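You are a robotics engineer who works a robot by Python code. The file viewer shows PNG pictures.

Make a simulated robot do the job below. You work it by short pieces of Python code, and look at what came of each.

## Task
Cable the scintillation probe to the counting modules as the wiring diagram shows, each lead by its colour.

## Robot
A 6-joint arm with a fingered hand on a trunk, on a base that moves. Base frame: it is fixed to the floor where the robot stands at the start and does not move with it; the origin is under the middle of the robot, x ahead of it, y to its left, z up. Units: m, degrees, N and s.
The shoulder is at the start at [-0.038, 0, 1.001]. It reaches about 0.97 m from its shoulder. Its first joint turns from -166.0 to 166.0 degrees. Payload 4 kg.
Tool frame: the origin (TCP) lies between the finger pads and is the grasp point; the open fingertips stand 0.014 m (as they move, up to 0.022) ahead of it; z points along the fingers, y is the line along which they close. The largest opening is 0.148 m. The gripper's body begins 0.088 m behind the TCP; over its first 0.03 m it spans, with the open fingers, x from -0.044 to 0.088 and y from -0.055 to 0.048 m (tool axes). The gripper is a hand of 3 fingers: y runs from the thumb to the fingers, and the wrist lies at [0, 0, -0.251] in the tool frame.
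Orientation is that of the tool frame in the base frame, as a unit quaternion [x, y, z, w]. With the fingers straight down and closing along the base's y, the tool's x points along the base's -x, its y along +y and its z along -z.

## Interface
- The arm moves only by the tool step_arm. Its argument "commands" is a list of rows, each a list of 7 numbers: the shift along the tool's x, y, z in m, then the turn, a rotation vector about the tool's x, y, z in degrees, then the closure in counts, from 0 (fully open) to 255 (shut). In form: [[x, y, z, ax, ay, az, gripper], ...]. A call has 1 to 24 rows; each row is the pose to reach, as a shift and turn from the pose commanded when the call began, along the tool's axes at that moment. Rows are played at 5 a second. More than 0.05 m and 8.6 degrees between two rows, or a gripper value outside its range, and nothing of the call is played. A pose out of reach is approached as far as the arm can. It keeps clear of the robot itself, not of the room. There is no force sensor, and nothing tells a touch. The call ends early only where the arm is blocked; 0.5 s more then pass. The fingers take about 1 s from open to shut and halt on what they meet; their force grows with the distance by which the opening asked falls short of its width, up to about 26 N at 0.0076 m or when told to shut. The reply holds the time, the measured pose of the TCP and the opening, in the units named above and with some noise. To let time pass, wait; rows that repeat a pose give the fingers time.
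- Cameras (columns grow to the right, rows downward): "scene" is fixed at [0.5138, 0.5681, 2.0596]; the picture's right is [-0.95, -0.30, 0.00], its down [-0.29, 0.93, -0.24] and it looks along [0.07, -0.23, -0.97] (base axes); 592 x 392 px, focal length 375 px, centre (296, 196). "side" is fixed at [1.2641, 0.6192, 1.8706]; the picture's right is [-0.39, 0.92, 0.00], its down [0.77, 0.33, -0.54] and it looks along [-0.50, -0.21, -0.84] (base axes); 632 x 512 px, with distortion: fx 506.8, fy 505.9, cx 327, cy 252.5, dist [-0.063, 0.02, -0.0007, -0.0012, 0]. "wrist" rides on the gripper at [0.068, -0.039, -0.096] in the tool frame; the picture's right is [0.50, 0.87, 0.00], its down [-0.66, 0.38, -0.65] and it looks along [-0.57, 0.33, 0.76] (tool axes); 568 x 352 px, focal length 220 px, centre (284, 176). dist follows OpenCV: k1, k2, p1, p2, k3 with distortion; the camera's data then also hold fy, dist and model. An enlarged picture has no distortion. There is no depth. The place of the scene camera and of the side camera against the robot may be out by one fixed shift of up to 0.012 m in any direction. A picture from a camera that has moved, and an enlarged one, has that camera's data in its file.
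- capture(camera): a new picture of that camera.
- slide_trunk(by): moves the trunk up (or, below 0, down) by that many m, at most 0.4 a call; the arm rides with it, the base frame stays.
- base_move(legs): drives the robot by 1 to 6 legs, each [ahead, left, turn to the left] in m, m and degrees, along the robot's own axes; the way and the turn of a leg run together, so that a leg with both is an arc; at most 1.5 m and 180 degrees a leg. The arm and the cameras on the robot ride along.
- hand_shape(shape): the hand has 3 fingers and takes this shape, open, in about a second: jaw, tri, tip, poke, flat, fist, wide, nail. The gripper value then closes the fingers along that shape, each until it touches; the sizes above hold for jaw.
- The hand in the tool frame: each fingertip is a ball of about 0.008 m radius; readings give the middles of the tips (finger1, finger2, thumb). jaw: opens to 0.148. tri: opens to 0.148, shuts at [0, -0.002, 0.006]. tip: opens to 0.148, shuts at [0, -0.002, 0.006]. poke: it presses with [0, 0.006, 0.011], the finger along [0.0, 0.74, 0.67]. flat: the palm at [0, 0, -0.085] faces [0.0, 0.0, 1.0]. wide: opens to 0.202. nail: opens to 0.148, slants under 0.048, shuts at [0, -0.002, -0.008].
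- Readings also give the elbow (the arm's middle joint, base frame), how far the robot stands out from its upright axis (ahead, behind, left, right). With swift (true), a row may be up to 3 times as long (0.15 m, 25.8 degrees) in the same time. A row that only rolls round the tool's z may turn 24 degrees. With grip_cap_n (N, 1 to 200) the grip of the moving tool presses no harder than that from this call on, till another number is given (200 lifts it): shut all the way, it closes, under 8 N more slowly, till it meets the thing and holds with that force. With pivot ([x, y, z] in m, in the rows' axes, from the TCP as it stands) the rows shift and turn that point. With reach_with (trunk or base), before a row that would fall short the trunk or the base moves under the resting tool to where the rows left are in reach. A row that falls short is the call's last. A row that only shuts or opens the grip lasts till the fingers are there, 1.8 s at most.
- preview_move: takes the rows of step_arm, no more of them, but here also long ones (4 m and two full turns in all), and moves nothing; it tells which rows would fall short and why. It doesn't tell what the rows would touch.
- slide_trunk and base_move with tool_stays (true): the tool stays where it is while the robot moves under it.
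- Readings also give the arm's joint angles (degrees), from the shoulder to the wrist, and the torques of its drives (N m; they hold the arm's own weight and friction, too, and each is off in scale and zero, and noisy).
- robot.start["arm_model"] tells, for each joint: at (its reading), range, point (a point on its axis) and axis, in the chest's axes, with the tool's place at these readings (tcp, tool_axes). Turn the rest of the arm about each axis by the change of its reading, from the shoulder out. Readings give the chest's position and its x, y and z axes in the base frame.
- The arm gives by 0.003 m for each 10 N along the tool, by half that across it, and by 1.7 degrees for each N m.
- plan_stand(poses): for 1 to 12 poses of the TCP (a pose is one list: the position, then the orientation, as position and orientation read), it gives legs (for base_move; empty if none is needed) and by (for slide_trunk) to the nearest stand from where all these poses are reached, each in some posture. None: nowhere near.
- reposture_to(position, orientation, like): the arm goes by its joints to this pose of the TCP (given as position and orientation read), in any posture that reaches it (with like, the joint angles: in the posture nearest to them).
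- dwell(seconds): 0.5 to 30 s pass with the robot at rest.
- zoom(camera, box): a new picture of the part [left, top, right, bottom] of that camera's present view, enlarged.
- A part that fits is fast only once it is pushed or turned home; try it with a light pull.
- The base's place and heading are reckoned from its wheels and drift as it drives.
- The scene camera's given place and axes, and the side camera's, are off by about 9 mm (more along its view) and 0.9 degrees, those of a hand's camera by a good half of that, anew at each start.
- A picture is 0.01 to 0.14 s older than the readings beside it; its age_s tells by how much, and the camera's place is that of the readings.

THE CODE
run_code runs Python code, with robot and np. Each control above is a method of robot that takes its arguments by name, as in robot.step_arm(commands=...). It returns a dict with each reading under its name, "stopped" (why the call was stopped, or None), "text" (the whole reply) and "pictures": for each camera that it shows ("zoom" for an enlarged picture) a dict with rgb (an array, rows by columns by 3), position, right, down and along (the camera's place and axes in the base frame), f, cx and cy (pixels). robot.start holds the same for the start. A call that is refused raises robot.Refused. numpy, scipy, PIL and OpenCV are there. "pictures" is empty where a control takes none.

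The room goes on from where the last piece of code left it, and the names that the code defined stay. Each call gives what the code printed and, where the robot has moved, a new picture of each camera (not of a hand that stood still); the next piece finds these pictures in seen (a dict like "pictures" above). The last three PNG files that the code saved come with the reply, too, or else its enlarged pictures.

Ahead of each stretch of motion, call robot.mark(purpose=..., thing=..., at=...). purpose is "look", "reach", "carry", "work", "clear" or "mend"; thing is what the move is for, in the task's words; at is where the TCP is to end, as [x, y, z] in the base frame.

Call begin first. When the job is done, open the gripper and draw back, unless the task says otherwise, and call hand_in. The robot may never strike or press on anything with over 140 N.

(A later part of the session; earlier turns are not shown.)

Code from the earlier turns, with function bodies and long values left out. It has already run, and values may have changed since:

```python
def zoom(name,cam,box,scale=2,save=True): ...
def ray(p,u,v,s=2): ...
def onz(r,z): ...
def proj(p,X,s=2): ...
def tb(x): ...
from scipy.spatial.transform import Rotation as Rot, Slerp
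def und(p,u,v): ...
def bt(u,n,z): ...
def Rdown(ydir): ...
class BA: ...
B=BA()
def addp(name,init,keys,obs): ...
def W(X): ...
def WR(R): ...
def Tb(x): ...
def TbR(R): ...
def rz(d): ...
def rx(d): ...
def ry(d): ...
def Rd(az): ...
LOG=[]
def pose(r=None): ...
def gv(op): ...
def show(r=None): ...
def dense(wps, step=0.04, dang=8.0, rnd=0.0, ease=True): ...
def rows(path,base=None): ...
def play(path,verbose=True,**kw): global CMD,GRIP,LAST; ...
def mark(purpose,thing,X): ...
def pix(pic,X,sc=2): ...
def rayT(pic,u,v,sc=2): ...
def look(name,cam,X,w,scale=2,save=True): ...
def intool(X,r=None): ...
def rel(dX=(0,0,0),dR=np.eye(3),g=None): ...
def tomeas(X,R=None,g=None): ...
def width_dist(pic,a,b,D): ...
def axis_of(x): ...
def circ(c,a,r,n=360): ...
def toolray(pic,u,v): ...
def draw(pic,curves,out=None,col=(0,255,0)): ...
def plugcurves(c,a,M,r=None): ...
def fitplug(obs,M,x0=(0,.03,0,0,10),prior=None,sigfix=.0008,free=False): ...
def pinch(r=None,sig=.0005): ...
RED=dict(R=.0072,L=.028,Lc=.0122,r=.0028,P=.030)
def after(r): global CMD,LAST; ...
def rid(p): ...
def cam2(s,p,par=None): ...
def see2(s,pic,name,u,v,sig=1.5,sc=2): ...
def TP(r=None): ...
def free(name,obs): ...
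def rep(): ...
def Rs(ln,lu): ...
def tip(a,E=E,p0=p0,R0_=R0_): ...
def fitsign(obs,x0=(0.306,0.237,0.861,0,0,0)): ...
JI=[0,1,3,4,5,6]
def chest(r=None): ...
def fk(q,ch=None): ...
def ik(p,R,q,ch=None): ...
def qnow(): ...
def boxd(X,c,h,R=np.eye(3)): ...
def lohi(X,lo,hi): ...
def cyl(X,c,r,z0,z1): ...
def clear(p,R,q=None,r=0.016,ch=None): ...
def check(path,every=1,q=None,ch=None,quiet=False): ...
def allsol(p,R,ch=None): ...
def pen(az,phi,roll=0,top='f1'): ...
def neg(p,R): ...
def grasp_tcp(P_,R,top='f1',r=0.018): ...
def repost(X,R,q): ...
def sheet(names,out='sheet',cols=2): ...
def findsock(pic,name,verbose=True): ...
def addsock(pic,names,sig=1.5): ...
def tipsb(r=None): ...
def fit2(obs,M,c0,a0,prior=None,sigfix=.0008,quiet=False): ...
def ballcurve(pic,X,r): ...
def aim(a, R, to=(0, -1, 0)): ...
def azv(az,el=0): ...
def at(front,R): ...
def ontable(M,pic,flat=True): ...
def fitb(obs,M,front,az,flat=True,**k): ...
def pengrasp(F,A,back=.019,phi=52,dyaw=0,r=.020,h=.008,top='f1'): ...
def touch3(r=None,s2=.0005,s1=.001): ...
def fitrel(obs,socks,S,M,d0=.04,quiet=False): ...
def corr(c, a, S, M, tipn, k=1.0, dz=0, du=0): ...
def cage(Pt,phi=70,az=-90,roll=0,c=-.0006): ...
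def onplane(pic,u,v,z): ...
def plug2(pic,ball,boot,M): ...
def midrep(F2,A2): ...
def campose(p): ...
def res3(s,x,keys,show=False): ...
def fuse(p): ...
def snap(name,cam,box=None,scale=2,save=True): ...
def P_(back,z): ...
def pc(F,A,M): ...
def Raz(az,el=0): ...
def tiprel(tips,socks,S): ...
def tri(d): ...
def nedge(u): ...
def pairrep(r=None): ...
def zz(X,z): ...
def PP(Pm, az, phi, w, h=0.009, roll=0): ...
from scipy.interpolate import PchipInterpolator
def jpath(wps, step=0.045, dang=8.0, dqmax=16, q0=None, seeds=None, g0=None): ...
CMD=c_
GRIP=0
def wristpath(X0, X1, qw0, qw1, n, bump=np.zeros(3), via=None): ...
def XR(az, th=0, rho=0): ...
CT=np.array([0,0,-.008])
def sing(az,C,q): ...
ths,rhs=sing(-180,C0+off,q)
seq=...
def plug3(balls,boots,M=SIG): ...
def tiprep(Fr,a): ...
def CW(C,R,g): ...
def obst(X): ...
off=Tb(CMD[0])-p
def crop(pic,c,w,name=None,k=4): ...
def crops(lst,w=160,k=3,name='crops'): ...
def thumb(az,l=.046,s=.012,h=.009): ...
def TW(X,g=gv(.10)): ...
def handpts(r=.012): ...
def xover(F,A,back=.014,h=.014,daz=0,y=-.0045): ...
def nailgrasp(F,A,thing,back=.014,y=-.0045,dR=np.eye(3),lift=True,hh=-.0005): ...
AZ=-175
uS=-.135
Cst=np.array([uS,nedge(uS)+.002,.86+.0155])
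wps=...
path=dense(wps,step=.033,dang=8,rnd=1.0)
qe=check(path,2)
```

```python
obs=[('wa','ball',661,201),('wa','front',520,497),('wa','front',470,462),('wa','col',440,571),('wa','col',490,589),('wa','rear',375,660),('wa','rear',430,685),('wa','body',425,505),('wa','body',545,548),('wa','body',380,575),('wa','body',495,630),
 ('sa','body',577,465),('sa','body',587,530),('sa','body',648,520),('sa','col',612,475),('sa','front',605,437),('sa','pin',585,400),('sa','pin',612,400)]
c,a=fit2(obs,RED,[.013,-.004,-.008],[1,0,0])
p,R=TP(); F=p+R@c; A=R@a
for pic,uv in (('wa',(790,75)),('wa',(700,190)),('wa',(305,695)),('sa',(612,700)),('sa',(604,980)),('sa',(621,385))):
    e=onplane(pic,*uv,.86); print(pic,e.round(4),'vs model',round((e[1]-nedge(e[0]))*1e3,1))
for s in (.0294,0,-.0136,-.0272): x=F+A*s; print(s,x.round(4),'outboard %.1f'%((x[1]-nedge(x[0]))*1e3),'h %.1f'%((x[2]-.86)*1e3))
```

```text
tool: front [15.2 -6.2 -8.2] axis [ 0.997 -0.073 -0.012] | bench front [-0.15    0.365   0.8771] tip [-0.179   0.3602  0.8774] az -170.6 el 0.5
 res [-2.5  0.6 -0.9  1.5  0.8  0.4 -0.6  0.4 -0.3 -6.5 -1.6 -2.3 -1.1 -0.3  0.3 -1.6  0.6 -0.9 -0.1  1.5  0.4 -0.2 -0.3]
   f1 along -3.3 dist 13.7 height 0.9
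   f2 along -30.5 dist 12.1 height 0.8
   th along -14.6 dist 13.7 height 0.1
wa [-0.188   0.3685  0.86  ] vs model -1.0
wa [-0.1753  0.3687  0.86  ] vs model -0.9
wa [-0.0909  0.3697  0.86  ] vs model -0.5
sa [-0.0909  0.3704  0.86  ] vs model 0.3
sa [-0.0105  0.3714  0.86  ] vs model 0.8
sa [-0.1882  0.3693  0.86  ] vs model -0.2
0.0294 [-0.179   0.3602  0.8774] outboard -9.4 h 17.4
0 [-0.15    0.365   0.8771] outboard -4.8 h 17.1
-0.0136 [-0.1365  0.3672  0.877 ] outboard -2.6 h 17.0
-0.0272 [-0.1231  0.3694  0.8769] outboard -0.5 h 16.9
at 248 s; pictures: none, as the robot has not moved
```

```python
def reseat(F,A,az,M,thend=62,back=.0195,w0=.027,w1=.0225,hC=.0092,h1=.009,nC=.0017,rend=3,az1=None,side=1):
    # set down, open, and lean the hand back about the lying plug
    global off
    p,R=TP(); off=Tb(CMD[0])-p; C=p+R@CT; az1=az if az1 is None else az1
    C0=np.array([C[0],nedge(C[0])+nC,.86+hC]); dn=C0[1]-C[1]
    u1=(F-A*back)[0]; C1=np.array([u1,nedge(u1)+nC,.86+h1])
    ths,rhs=sing(az,C0,qnow()); k=rhs/ths
    tt=[ths-2.2-4.4*i for i in range(10) if ths-2.2-4.4*i>1.5][::-1]+list(np.linspace(ths+2.2,thend-2.5,int(round((thend-ths-4.7)/4.5))+1))+[thend]
    rf=PchipInterpolator([0,ths,ths+5,ths+14,thend-14,thend],[0,rhs,rhs+5*k*.95,rhs+9*k,(rhs+9*k+rend)/2+1,rend])
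    out=[CW((C+C0)/2-[0,0,.001],XR(az),255),CW(C0,XR(az),255),CW(C0,XR(az),gv(w0)),CW(C0,XR(az),gv(w0))]
    for th in tt:
        s=np.clip((th-22)/(thend-22),0,1); s=s*s*(3-2*s)
        out.append(CW(C0+(C1-C0)*s,XR(az+(az1-az)*s,th,float(rf(th))),gv(w0+(w1-w0)*s)))
    print('sing',ths,rhs,'C0',C0.round(4),'C1',C1.round(4),'dn %.1f'%(dn*1e3))
    return out,C1
path,C1=reseat(F,A,AZ,RED,az1=-177)
qe=check(path,1)
pv=robot.preview_move(commands=rows(path)); print(pv['text'][:600])
```

```text
sing 15.632260626171332 6.806251556525984 C0 [-0.1353  0.3715  0.8692] C1 [-0.1307  0.3716  0.869 ] dn -1.0
0 [-0.135  0.373  0.866] [ 51.  38. 112.  10.  27. 116.] dq 1 
1 [-0.135  0.372  0.863] [ 51.  38. 112.  10.  27. 116.] dq 0 
2 [-0.135  0.372  0.863] [ 51.  38. 112.  10.  27. 116.] dq 0 
3 [-0.135  0.372  0.863] [ 51.  38. 112.  10.  27. 116.] dq 0 
4 [-0.136  0.372  0.863] [ 51.  37. 116.  10.  19. 116.] dq 8 
5 [-0.136  0.371  0.863] [ 50.  36. 120.  11.  12. 116.] dq 7 
6 [-0.137  0.371  0.863] [ 49.  35. 123.  12.   4. 116.] dq 8 
7 [-0.138  0.371  0.863] [ 49.  34. 127.  12.  -4. 118.] dq 8 
8 [-0.138  0.371  0.864] [ 48.  35. 130.  15. -12. 116.] dq 8 
9 [-0.138  0.37   0.864] [ 46.  35. 132.  19. -20. 115.] dq 8 
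10 [-0.139  0.37   0.864] [ 44.  36. 134.  24. -27. 112.] dq 7 
11 [-0.138  0.371  0.865] [ 41.  38. 135.  30. -33. 110.] dq 7 
12 [-0.138  0.371  0.865] [ 38.  39. 136.  35. -40. 108.] dq 6 
13 [-0.138  0.371  0.865] [ 35.  41. 136.  40. -46. 107.] dq 6 
14 [-0.138  0.371  0.866] [ 33.  44. 136.  44. -52. 106.] dq 6 
15 [-0.137  0.371  0.866] [ 30.  46. 135.  49. -57. 105.] dq 5 
16 [-0.137  0.371  0.867] [ 28.  49. 134.  53. -62. 104.] dq 5 
17 [-0.138  0.372  0.867] [ 27.  51. 133.  55. -65. 104.] dq 3 
rows 18 max dq 8 {'table': (2, 'tip', 13), 'bin': (308, 'f270', 16), 'diag': (328, 'cam', 17), 'probe': (69, 'f270', 16), 'sign': (305, 'wrist', 17)}
every row is in reach
fingertips at the last pose, as now bent (base frame): [[0.376, 0.469, 0.881], [0.388, 0.473, 0.856], [0.39, 0.446, 0.87]]
at 248 s; pictures: scene, wrist, side
```

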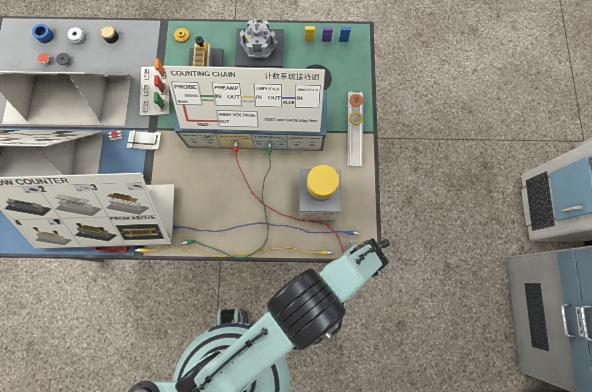

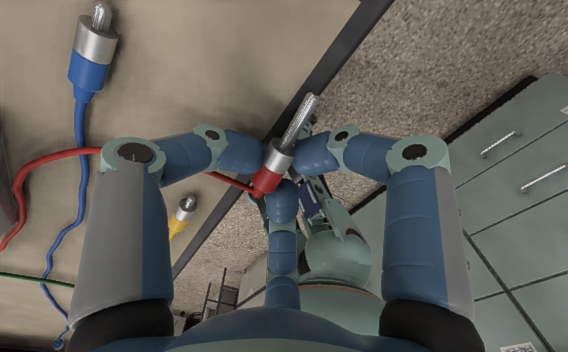

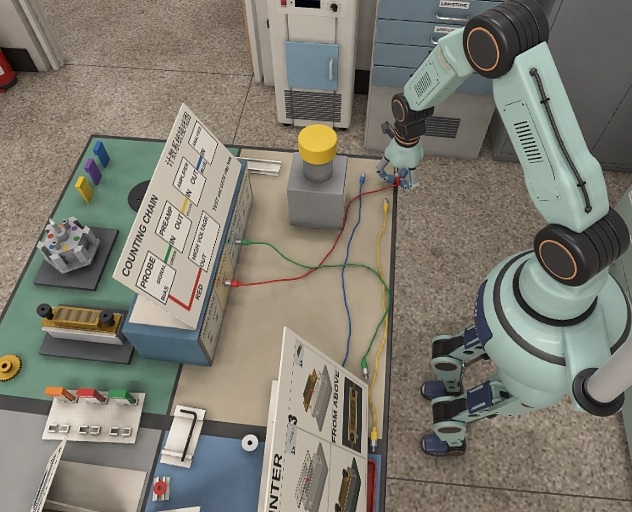

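```python
mark('reach','red lead',path[-1][0])
play(path); pairrep()
snap('wa','wrist',[184,60,404,196]); look('sa','side',C1,90); look('ca','scene',C1,70)
```

```text
t 252.9 stopped None TCP [-0.1375  0.3689  0.8655] z [-0.8795 -0.0696 -0.4707] yaz 93.0 w 0.0216
  cmd-meas mm [-0.1108  2.5782  1.5523] deg [-0.1417  0.1095 -0.0037]
  tips [[0.0155, 0.0093, -0.0083], [-0.0175, 0.0094, -0.0078], [-0.0003, -0.0181, -0.0074]] q [26.5, 50.8, 0.0, 132.8, 55.3, -64.3, 103.1] tau [0.19, -19.94, -0.35, -0.99, 0.45, -0.68, 0.05]
h [22.6 -6.7  9.6] pair dist 32.4 r [18.1 19.9 18.1] z [-8.3 -7.8 -7.4] w 0.0216
at 253 s; pictures: scene, wrist, side, wa.png, sa.png, ca.png
```

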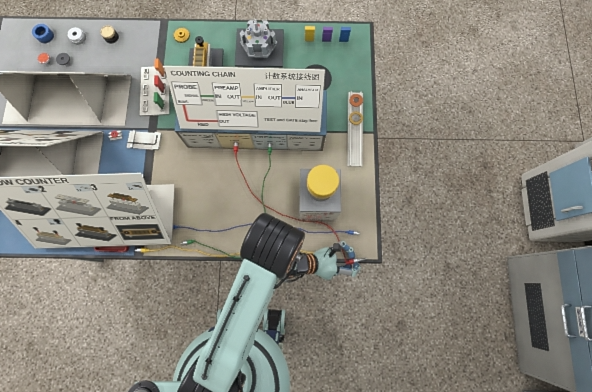

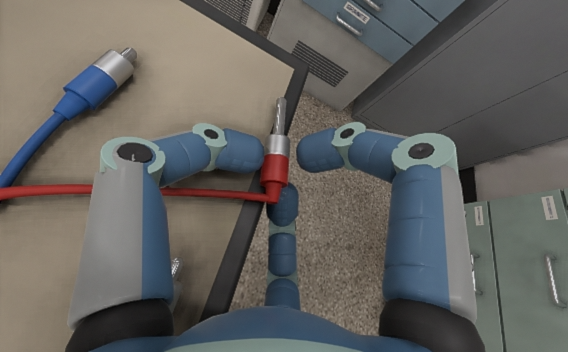

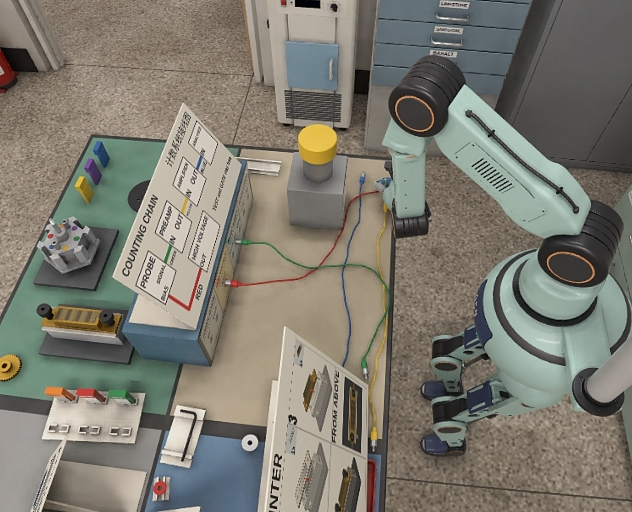

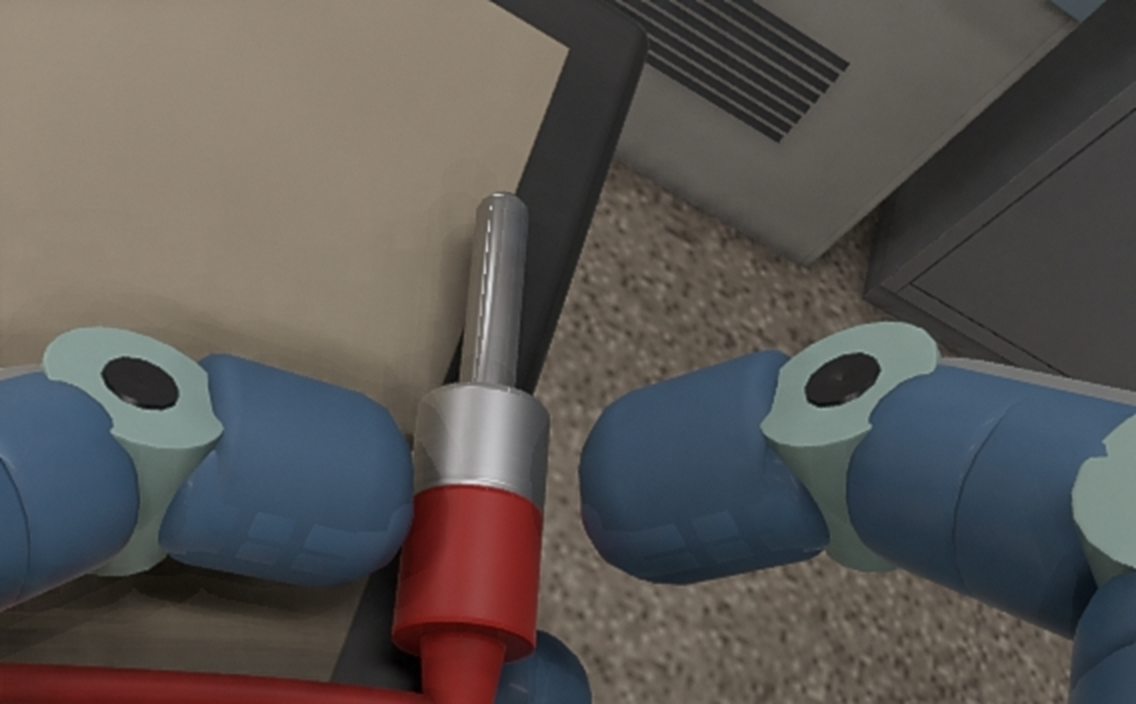

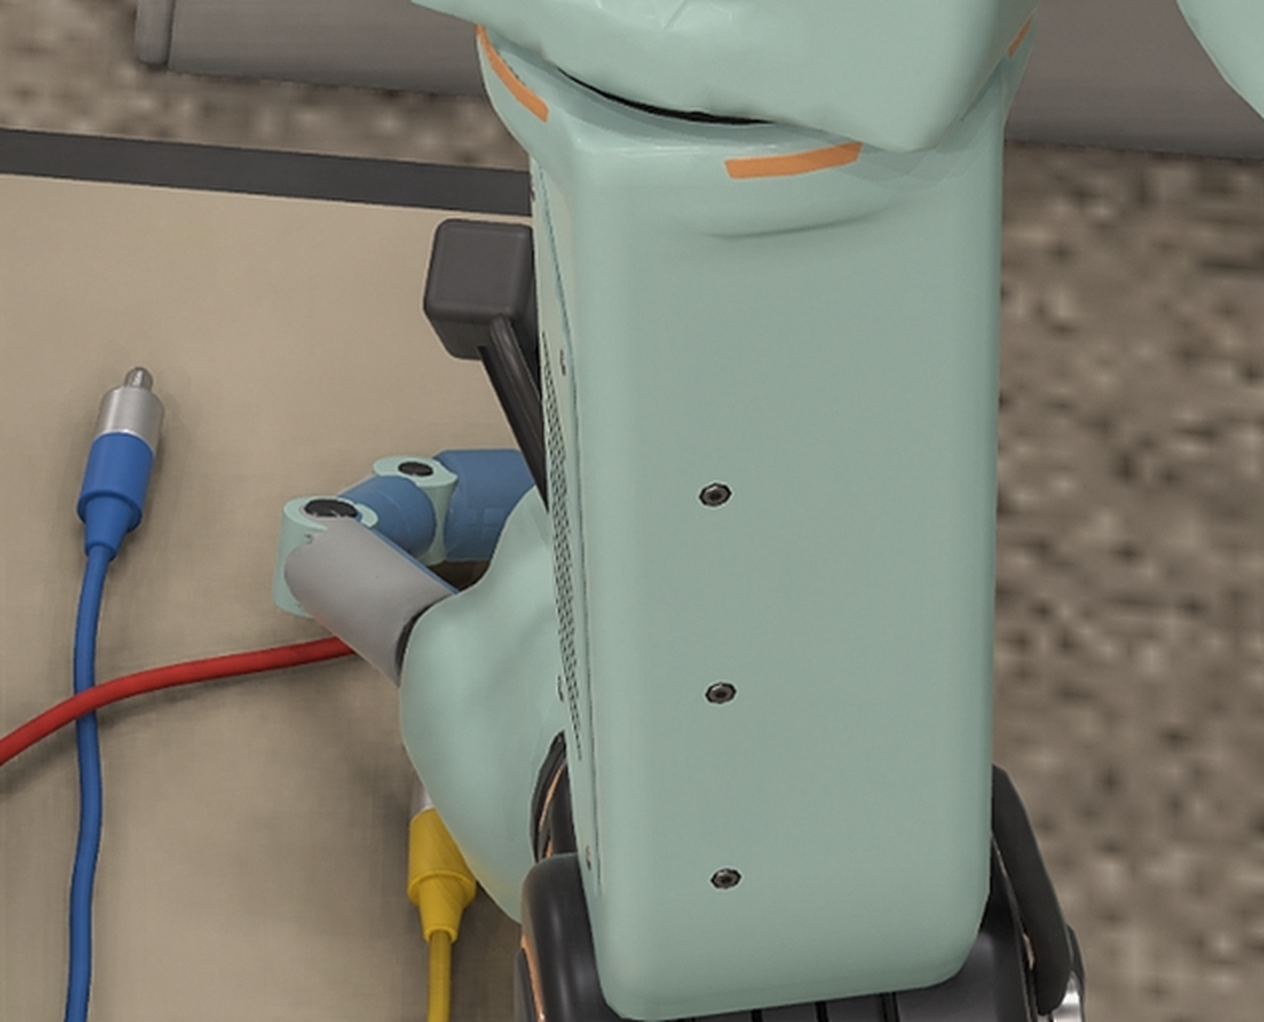

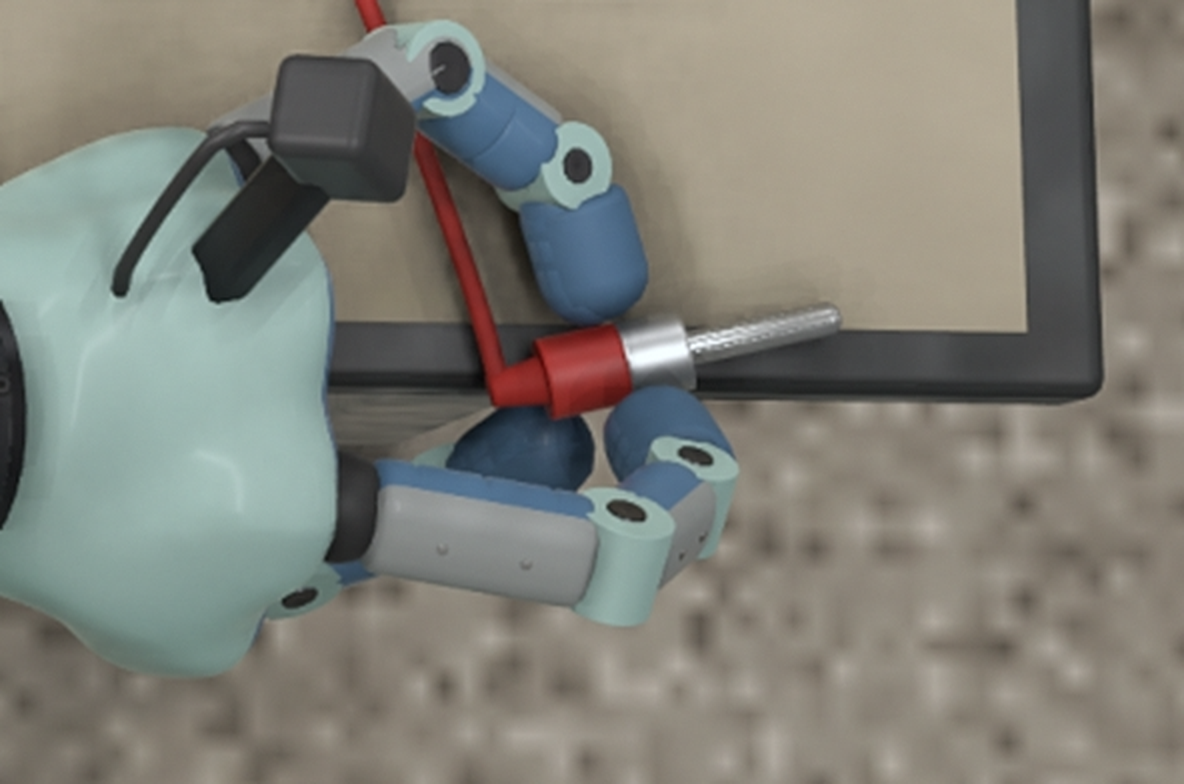

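```python
F,A=plug3({'wa':(502,216),'ca':(828,318)},{'wa':(459,700),'ca':(494,390)},RED)
print(((tipsb()[:,1]-nedge(-.13))*1e3).round(1))
for pic,uv in (('wa',(640,60)),('wa',(560,330)),('ca',(1000,398)),('ca',(380,388))):
    e=onplane(pic,*uv,.86); print(pic,e.round(4),'vs model',round((e[1]-nedge(e[0]))*1e3,1))
```

```text
front [-0.1499  0.362   0.8683] az -167.0 el -1.7 len 62.6 err [np.float64(0.2), np.float64(0.2)] [np.float64(1.4), np.float64(1.4)] | tool [ 8.3 -6.6 10.9] [ 0.431 -0.171  0.886] off z 28
   f1 along -16.6 dist 19.9 angle 135
   f2 along -30.4 dist 18.6 angle -123
   th along -18.0 dist 14.8 angle 4
[  9.5   8.9 -18.2]
wa [-0.2205  0.3676  0.86  ] vs model -1.7
wa [-0.1701  0.3693  0.86  ] vs model -0.3
ca [-0.2081  0.3698  0.86  ] vs model 0.4
ca [-0.093   0.3706  0.86  ] vs model 0.5
at 253 s; pictures: none, as the robot has not moved
```

```python
def about(dX,dR,g,base=None):
    X,R=base if base is not None else (Tb(CMD[0]),TbR(CMD[1])); C=X+R@CT; R2=dR@R
    return (C+np.array(dX)-R2@CT,R2,g)
d=np.array([-.004,.0018,0]); dR=rz(3)
path=[about(d*.6,rz(1.8),GRIP),about(d,dR,GRIP),about(d,dR,255),about(d,dR,255),about(d,dR,255)]
play(path,grip_cap_n=10,verbose=False); pairrep()
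mark('carry','red lead',B.X('bias')+[0,.06,0])
path=[about([0,.001,.004],np.eye(3),255),about([0,.002,.011],np.eye(3),255),about([0,.002,.02],np.eye(3),255),about([0,.002,.026],np.eye(3),255)]
play(path); pairrep()
p,R=TP(); snap('wa','wrist',[184,60,404,196]); look('sa','side',p,90); look('ca','scene',p,70)
```

```text
h [21.6 -0.3 10.7] pair dist 22.4 r [15.2 13.9 12.4] z [-7.7 -9.4 -8.6] w 0.0126
t 255.9 stopped None TCP [-0.1431  0.3731  0.8895] z [-0.8733 -0.1163 -0.473 ] yaz 96.1 w 0.012
  cmd-meas mm [1.5401 1.8438 3.5523] deg [-0.1972  0.2482 -0.0808]
  tips [[0.0116, 0.0058, -0.0085], [-0.0117, 0.0059, -0.0091], [0.0003, -0.0137, -0.0098]] q [28.7, 46.4, 0.0, 136.6, 50.6, -64.4, 102.2] tau [0.39, -19.46, -0.53, -1.01, 0.44, -0.65, 0.07]
h [43.4 23.2 35.1] pair dist 23.0 r [13.  13.1 13.7] z [-8.5 -9.1 -9.8] w 0.012
at 256 s; pictures: scene, wrist, side, wa.png, sa.png, ca.png
```

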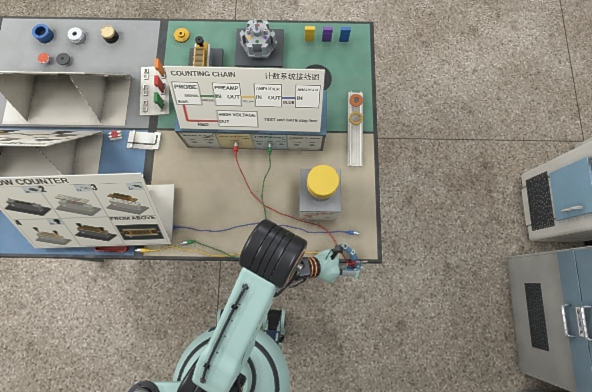

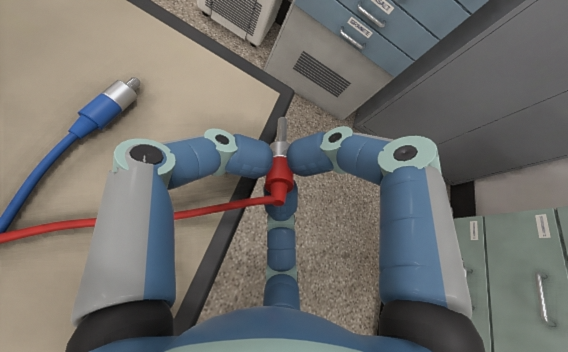

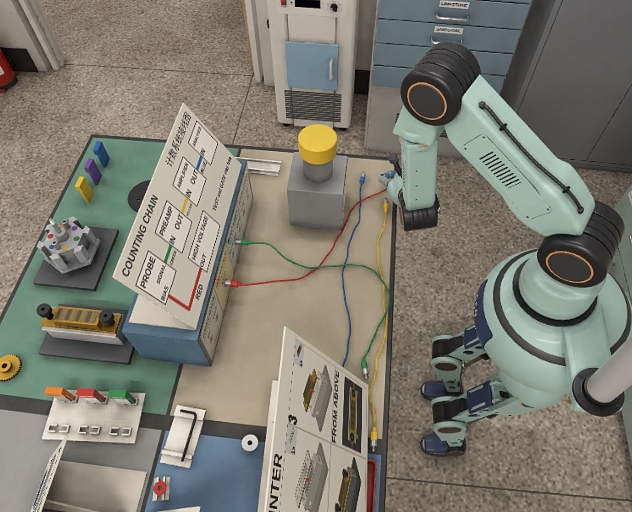

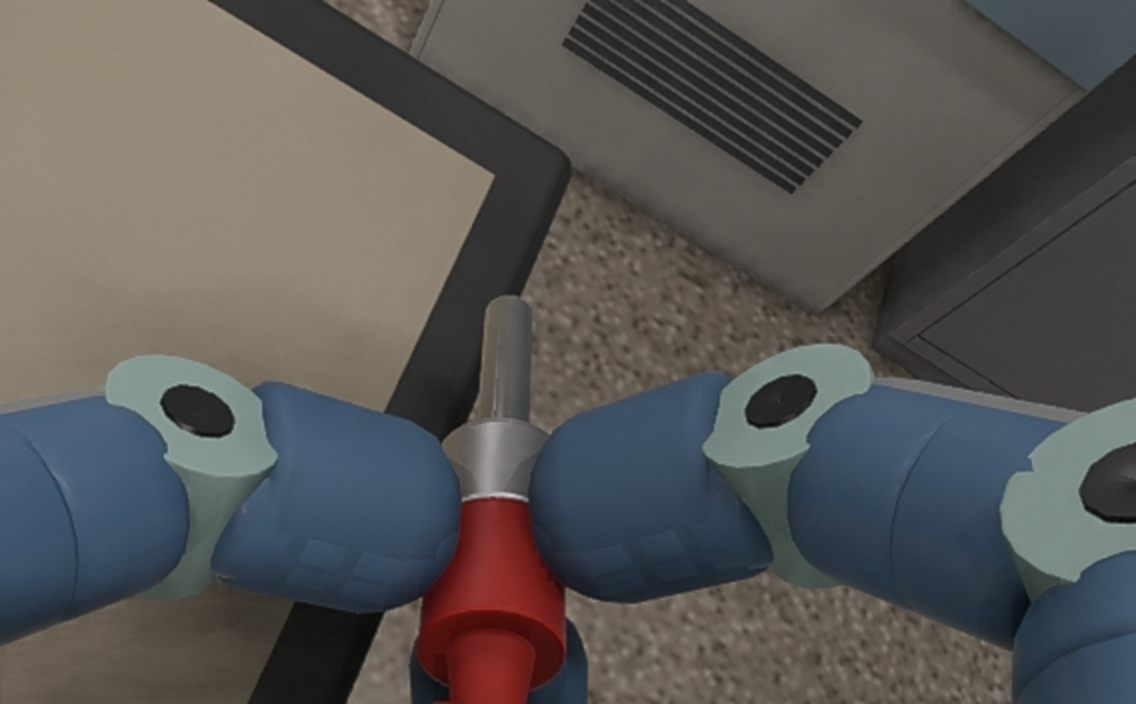

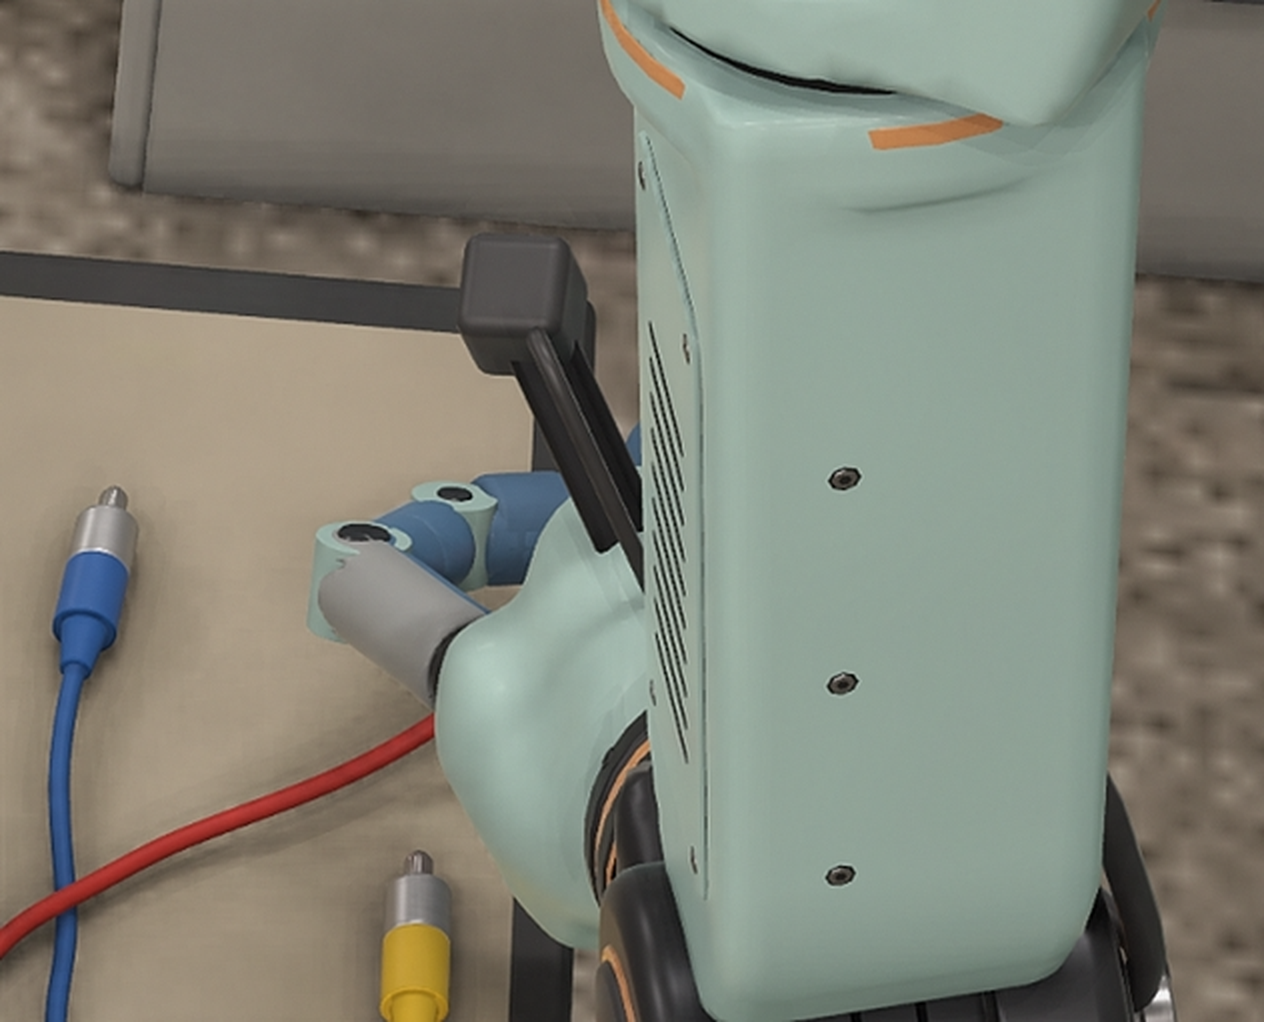

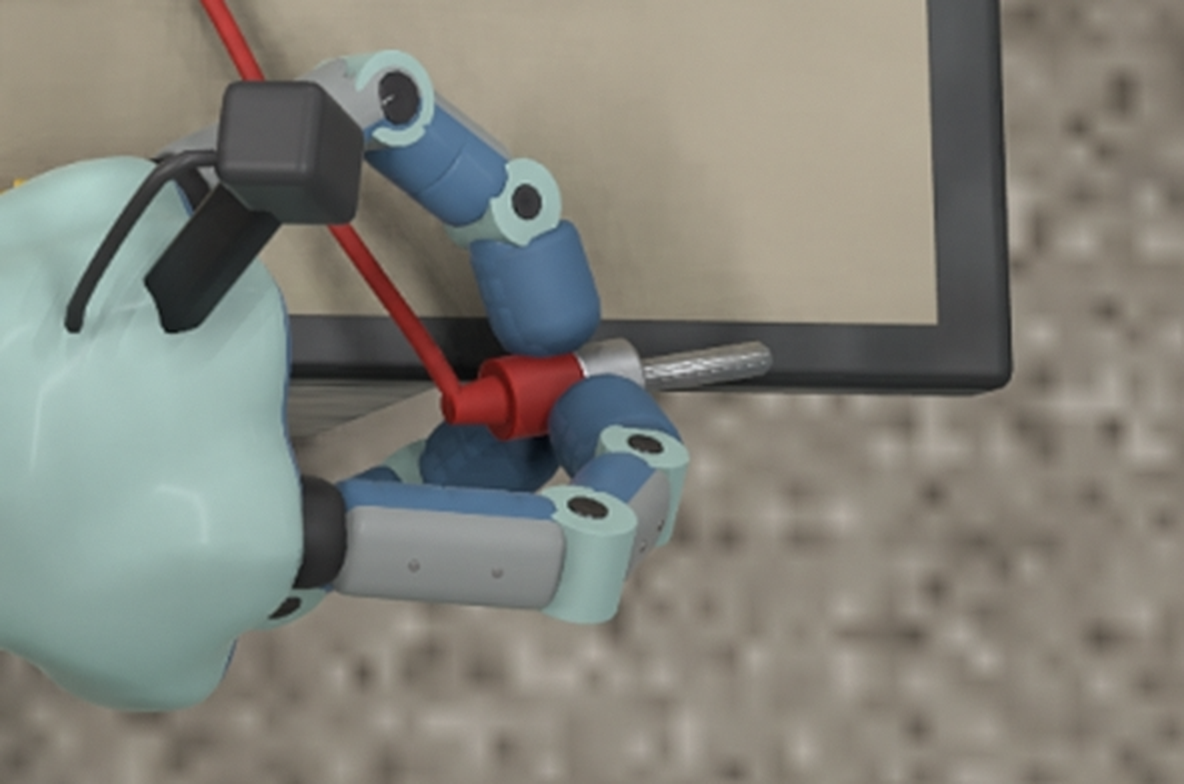

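```python
obs=[('wa','ball',508,318),('wa','front',500,420),('wa','col',497,497),('wa','rear',493,611),('wa','rear',420,645),('wa','rear',565,652),('wa','body',422,620),('wa','body',565,625),('wa','pin',482,380),('wa','pin',530,380),
 ('ca','ball',756,357),('ca','body',520,355),('ca','body',525,437),('ca','body',605,341),('ca','col',581,362),('ca','rear',512,400),('ca','front',641,362)]
PC,PA=fit2(obs,RED,[0,0,.008],[0,0,1],touch3())
S=B.X('bias'); print(S)
RI=aim(PA,pen(-90,80)); XI=S+[0,RED['P']+.008,0]-RI@PC; print(XI,RI)
for uu in (-.14,-.1,-.05,0.0037):
    X=XI+[uu-S[0],.03,0.03]; q,e=ik(X,RI,[10,56,116,-5,-78,62]); print(uu,q.round(0),e, np.linalg.norm(fk(q)[2][4]-fk(q)[2][1]))
q,e=ik(XI,RI,[30,56,116,-5,-78,62]); print(q,e,clear(XI,RI,q))
q,e=ik(XI-[0,.045,0],RI,q); print(q,e,clear(XI-[0,.0374,0],RI,q))
```

```text
tool: front [ 3.2 -2.   8.2] axis [ 0.179 -0.069  0.981] | bench front [-0.1508  0.371   0.8885] tip [-0.1783  0.3656  0.8796] az -168.8 el -17.7
 res [ 0.1  0.5 -0.1 -1.7  0.4  0.7  0.5  0.7  0.6  0.5  0.3  0.7 -0.6 -0.1 -0.7  0.3  0.5  0.3  1.  -1.5 -0.8  0.3  0.6  0.6  0.4  0.1]
   f1 along -15.5 dist 13.2 height 10.3
   f2 along -20.2 dist 13.2 height -11.4
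   th along -17.4 dist 13.0 height 1.3
[0.0037 0.2363 0.9139]
[0.0017 0.2824 0.9132] [[ 0.4719 -0.8693 -0.1473]
 [-0.1786  0.0694 -0.9815]
 [ 0.8634  0.4894 -0.1225]]
-0.14 [ 70.  56. 127. -60. -90.  59.] 4.431406074819774e-07 0.3913316777441055
-0.1 [ 67.  56. 133. -58. -93.  54.] 1.0931641524558204e-07 0.35824726090950715
-0.05 [ 63.  57. 140. -54. -98.  48.] 8.372921852022809e-08 0.31912538407483854
0.0037 [  57.   59.  147.  -50. -106.   42.] 3.365052682802507e-08 0.28097624234274854
[  50.2171   62.8305  141.005   -42.8921 -106.4473   45.417 ] 5.3245716257311855e-09 {'table': (17, 'f270'), 'bin': (279, 'f30'), 'diag': (288, 'f30'), 'probe': (44, 'f30'), 'sign': (329, 'cam')}
[  43.1818   60.5272  136.9895  -34.7451 -103.087    51.5062] 1.365872219289501e-08 {'table': (17, 'palm'), 'bin': (242, 'f30'), 'diag': (251, 'f30'), 'probe': (6, 'f30'), 'sign': (324, 'cam')}
at 256 s; pictures: none, as the robot has not moved
```

```python
p,R=TP(); off=Tb(CMD[0])-p
XI2=XI+[0,.003,.0035]
wps=[(np.array([-.150,.362,.915]),rz(-62)@rx(-9)@RI,255),(np.array([-.125,.330,.928]),rz(-36)@rx(-3)@RI,255),(np.array([-.055,.300,.926]),rz(-10)@RI,255),(XI2+[-.008,.005,.002],RI,255),(XI2,RI,255)]
print([w[1][:,2].round(2) for w in wps], np.degrees(Rot.from_matrix(R.T@wps[0][1]).as_rotvec()))
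path=dense(wps,step=.025,dang=7,rnd=1.0); qe=check(path,2)
pv=robot.preview_move(commands=rows(path)); print(pv['text'][:400])
```

```text
[array([-0.94, -0.33,  0.03]), array([-0.7 , -0.71, -0.07]), array([-0.32, -0.94, -0.12]), array([-0.15, -0.98, -0.12]), array([-0.15, -0.98, -0.12])] [  5.0569  32.2863 -33.3393]
0 [-0.142  0.374  0.895] [ 28.  48. 137.  51. -68. 101.] dq 4 
2 [-0.145  0.37   0.901] [ 27.  53. 136.  51. -80.  96.] dq 6 
4 [-0.147  0.367  0.907] [ 27.  59. 135.  49. -93.  90.] dq 6 
6 [-0.149  0.362  0.914] [  30.   65.  133.   44. -105.   82.] dq 6 
8 [-0.139  0.348  0.921] [  36.   65.  137.   26. -112.   75.] dq 10 
9 [-0.132  0.34   0.924] [  40.   64.  139.   14. -113.   71.] dq 11 BAD
10 [-0.124  0.332  0.927] [  44.   62.  141.    3. -113.   66.] dq 12 BAD
12 [-0.092  0.316  0.927] [  50.   62.  142.  -18. -112.   57.] dq 10 
14 [-0.054  0.301  0.925] [  53.   61.  142.  -35. -107.   50.] dq 8 
16 [-0.008  0.29   0.919] [  53.   62.  141.  -44. -106.   45.] dq 3 
17 [0.002 0.285 0.917] [  51.   62.  142.  -44. -106.   45.] dq 2 
rows 18 max dq 12 {'table': (12, 'palm', 6), 'bin': (282, 'f30', 17), 'diag': (291, 'f30', 17), 'probe': (47, 'f30', 17), 'sign': (296, 'wrist', 4)}
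every row is in reach
fingertips at the last pose, as now bent (base frame): [[0.536, 0.426, 0.929], [0.524, 0.428, 0.909], [0.547, 0.431, 0.909]]
at 256 s; pictures: scene, wrist, side
```

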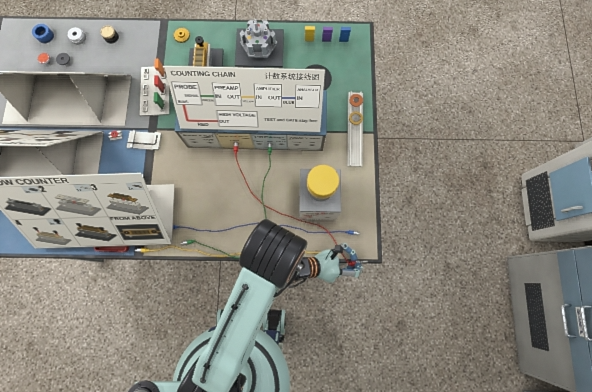

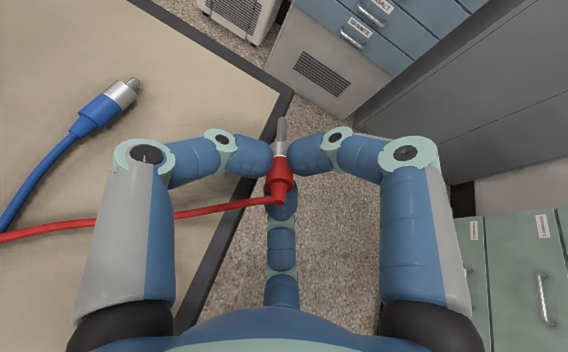

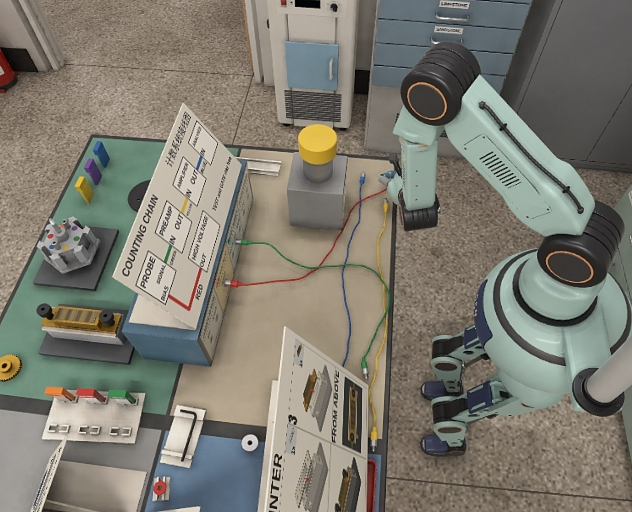

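```python
wps=[(np.array([-.155,.355,.912]),rz(-58)@rx(12)@ry(10)@RI,255),(np.array([-.130,.320,.924]),rz(-34)@rx(7)@ry(4)@RI,255),(np.array([-.060,.298,.925]),rz(-10)@rx(2)@RI,255),(XI2+[-.008,.004,.002],RI,255),(XI2,RI,255)]
print([w[1][:,2].round(2) for w in wps], np.degrees(Rot.from_matrix(R.T@wps[0][1]).as_rotvec()))
path=dense(wps,step=.025,dang=7,rnd=1.0); qe=check(path,2)
```

```text
[array([-0.89, -0.36, -0.3 ]), array([-0.67, -0.71, -0.23]), array([-0.31, -0.94, -0.16]), array([-0.15, -0.98, -0.12]), array([-0.15, -0.98, -0.12])] [  9.2533  15.1268 -50.0033]
0 [-0.142  0.374  0.894] [ 29.  47. 137.  50. -66. 100.] dq 2 
2 [-0.146  0.368  0.899] [ 29.  49. 138.  46. -72.  90.] dq 5 
4 [-0.149  0.363  0.904] [ 31.  50. 138.  42. -77.  79.] dq 5 
6 [-0.153  0.358  0.909] [ 33.  51. 139.  36. -82.  67.] dq 6 
8 [-0.147  0.344  0.916] [ 37.  52. 141.  22. -89.  61.] dq 9 
10 [-0.132  0.325  0.922] [ 44.  54. 143.   2. -96.  59.] dq 10 
12 [-0.099  0.31   0.924] [  50.   56.  143.  -17. -101.   55.] dq 10 
14 [-0.057  0.298  0.924] [  54.   59.  142.  -35. -103.   50.] dq 8 
16 [-0.009  0.289  0.919] [  52.   62.  141.  -44. -105.   46.] dq 3 
17 [0.002 0.285 0.917] [  51.   62.  142.  -44. -106.   45.] dq 2 
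rows 18 max dq 10 {'table': (17, 'f150', 0), 'bin': (282, 'f30', 17), 'diag': (291, 'f30', 17), 'probe': (47, 'f30', 17), 'sign': (317, 'wrist', 1)}
at 256 s; pictures: none, as the robot has not moved
```

```python
wps=[(np.array([-.155,.355,.914]),rz(-58)@rx(12)@ry(-15)@RI,255),(np.array([-.130,.320,.925]),rz(-34)@rx(7)@ry(-5)@RI,255),(np.array([-.060,.298,.925]),rz(-10)@rx(2)@RI,255),(XI2+[-.008,.004,.002],RI,255),(XI2,RI,255)]
path=dense(wps,step=.025,dang=7,rnd=1.0); qe=check(path,4)
mark('carry','red lead',XI2)
play(path); pairrep()
snap('wa','wrist',[214,86,374,185]); look('sa','side',S+[0,.02,0],90); look('ca','scene',S+[0,.02,0],70)
```

```text
0 [-0.143  0.373  0.895] [ 29.  47. 138.  48. -67. 101.] dq 3 
4 [-0.153  0.355  0.913] [ 37.  49. 141.  26. -81.  85.] dq 6 
8 [-0.13   0.322  0.924] [ 46.  53. 143.  -3. -95.  69.] dq 8 
12 [-0.056  0.298  0.924] [  54.   59.  142.  -36. -103.   51.] dq 8 
15 [0.002 0.285 0.917] [  51.   62.  142.  -44. -106.   45.] dq 2 
rows 16 max dq 8 {'table': (17, 'f150', 0), 'bin': (282, 'f30', 15), 'diag': (291, 'f30', 15), 'probe': (47, 'f30', 15), 'sign': (320, 'wrist', 0)}
t 259.5 stopped None TCP [0.0017 0.2837 0.9147] z [-0.1403 -0.9819 -0.1272] yaz 176.0 w 0.011
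  cmd-meas mm [-0.0365  1.773   1.9631] deg [-0.2602  0.1227 -0.3957]
  tips [[0.0109, 0.0061, -0.0088], [-0.0107, 0.0058, -0.0091], [-0.0002, -0.0133, -0.0088]] q [50.4, 62.3, 0.0, 141.2, -43.2, -105.9, 45.7] tau [1.07, -20.36, -0.25, 0.51, -0.09, -0.74, 0.1]
h [68.2 49.4 49.2] pair dist 21.8 r [12.5 12.2 13.3] z [-8.8 -9.1 -8.8] w 0.011
at 260 s; pictures: scene, wrist, side, wa.png, sa.png, ca.png
```

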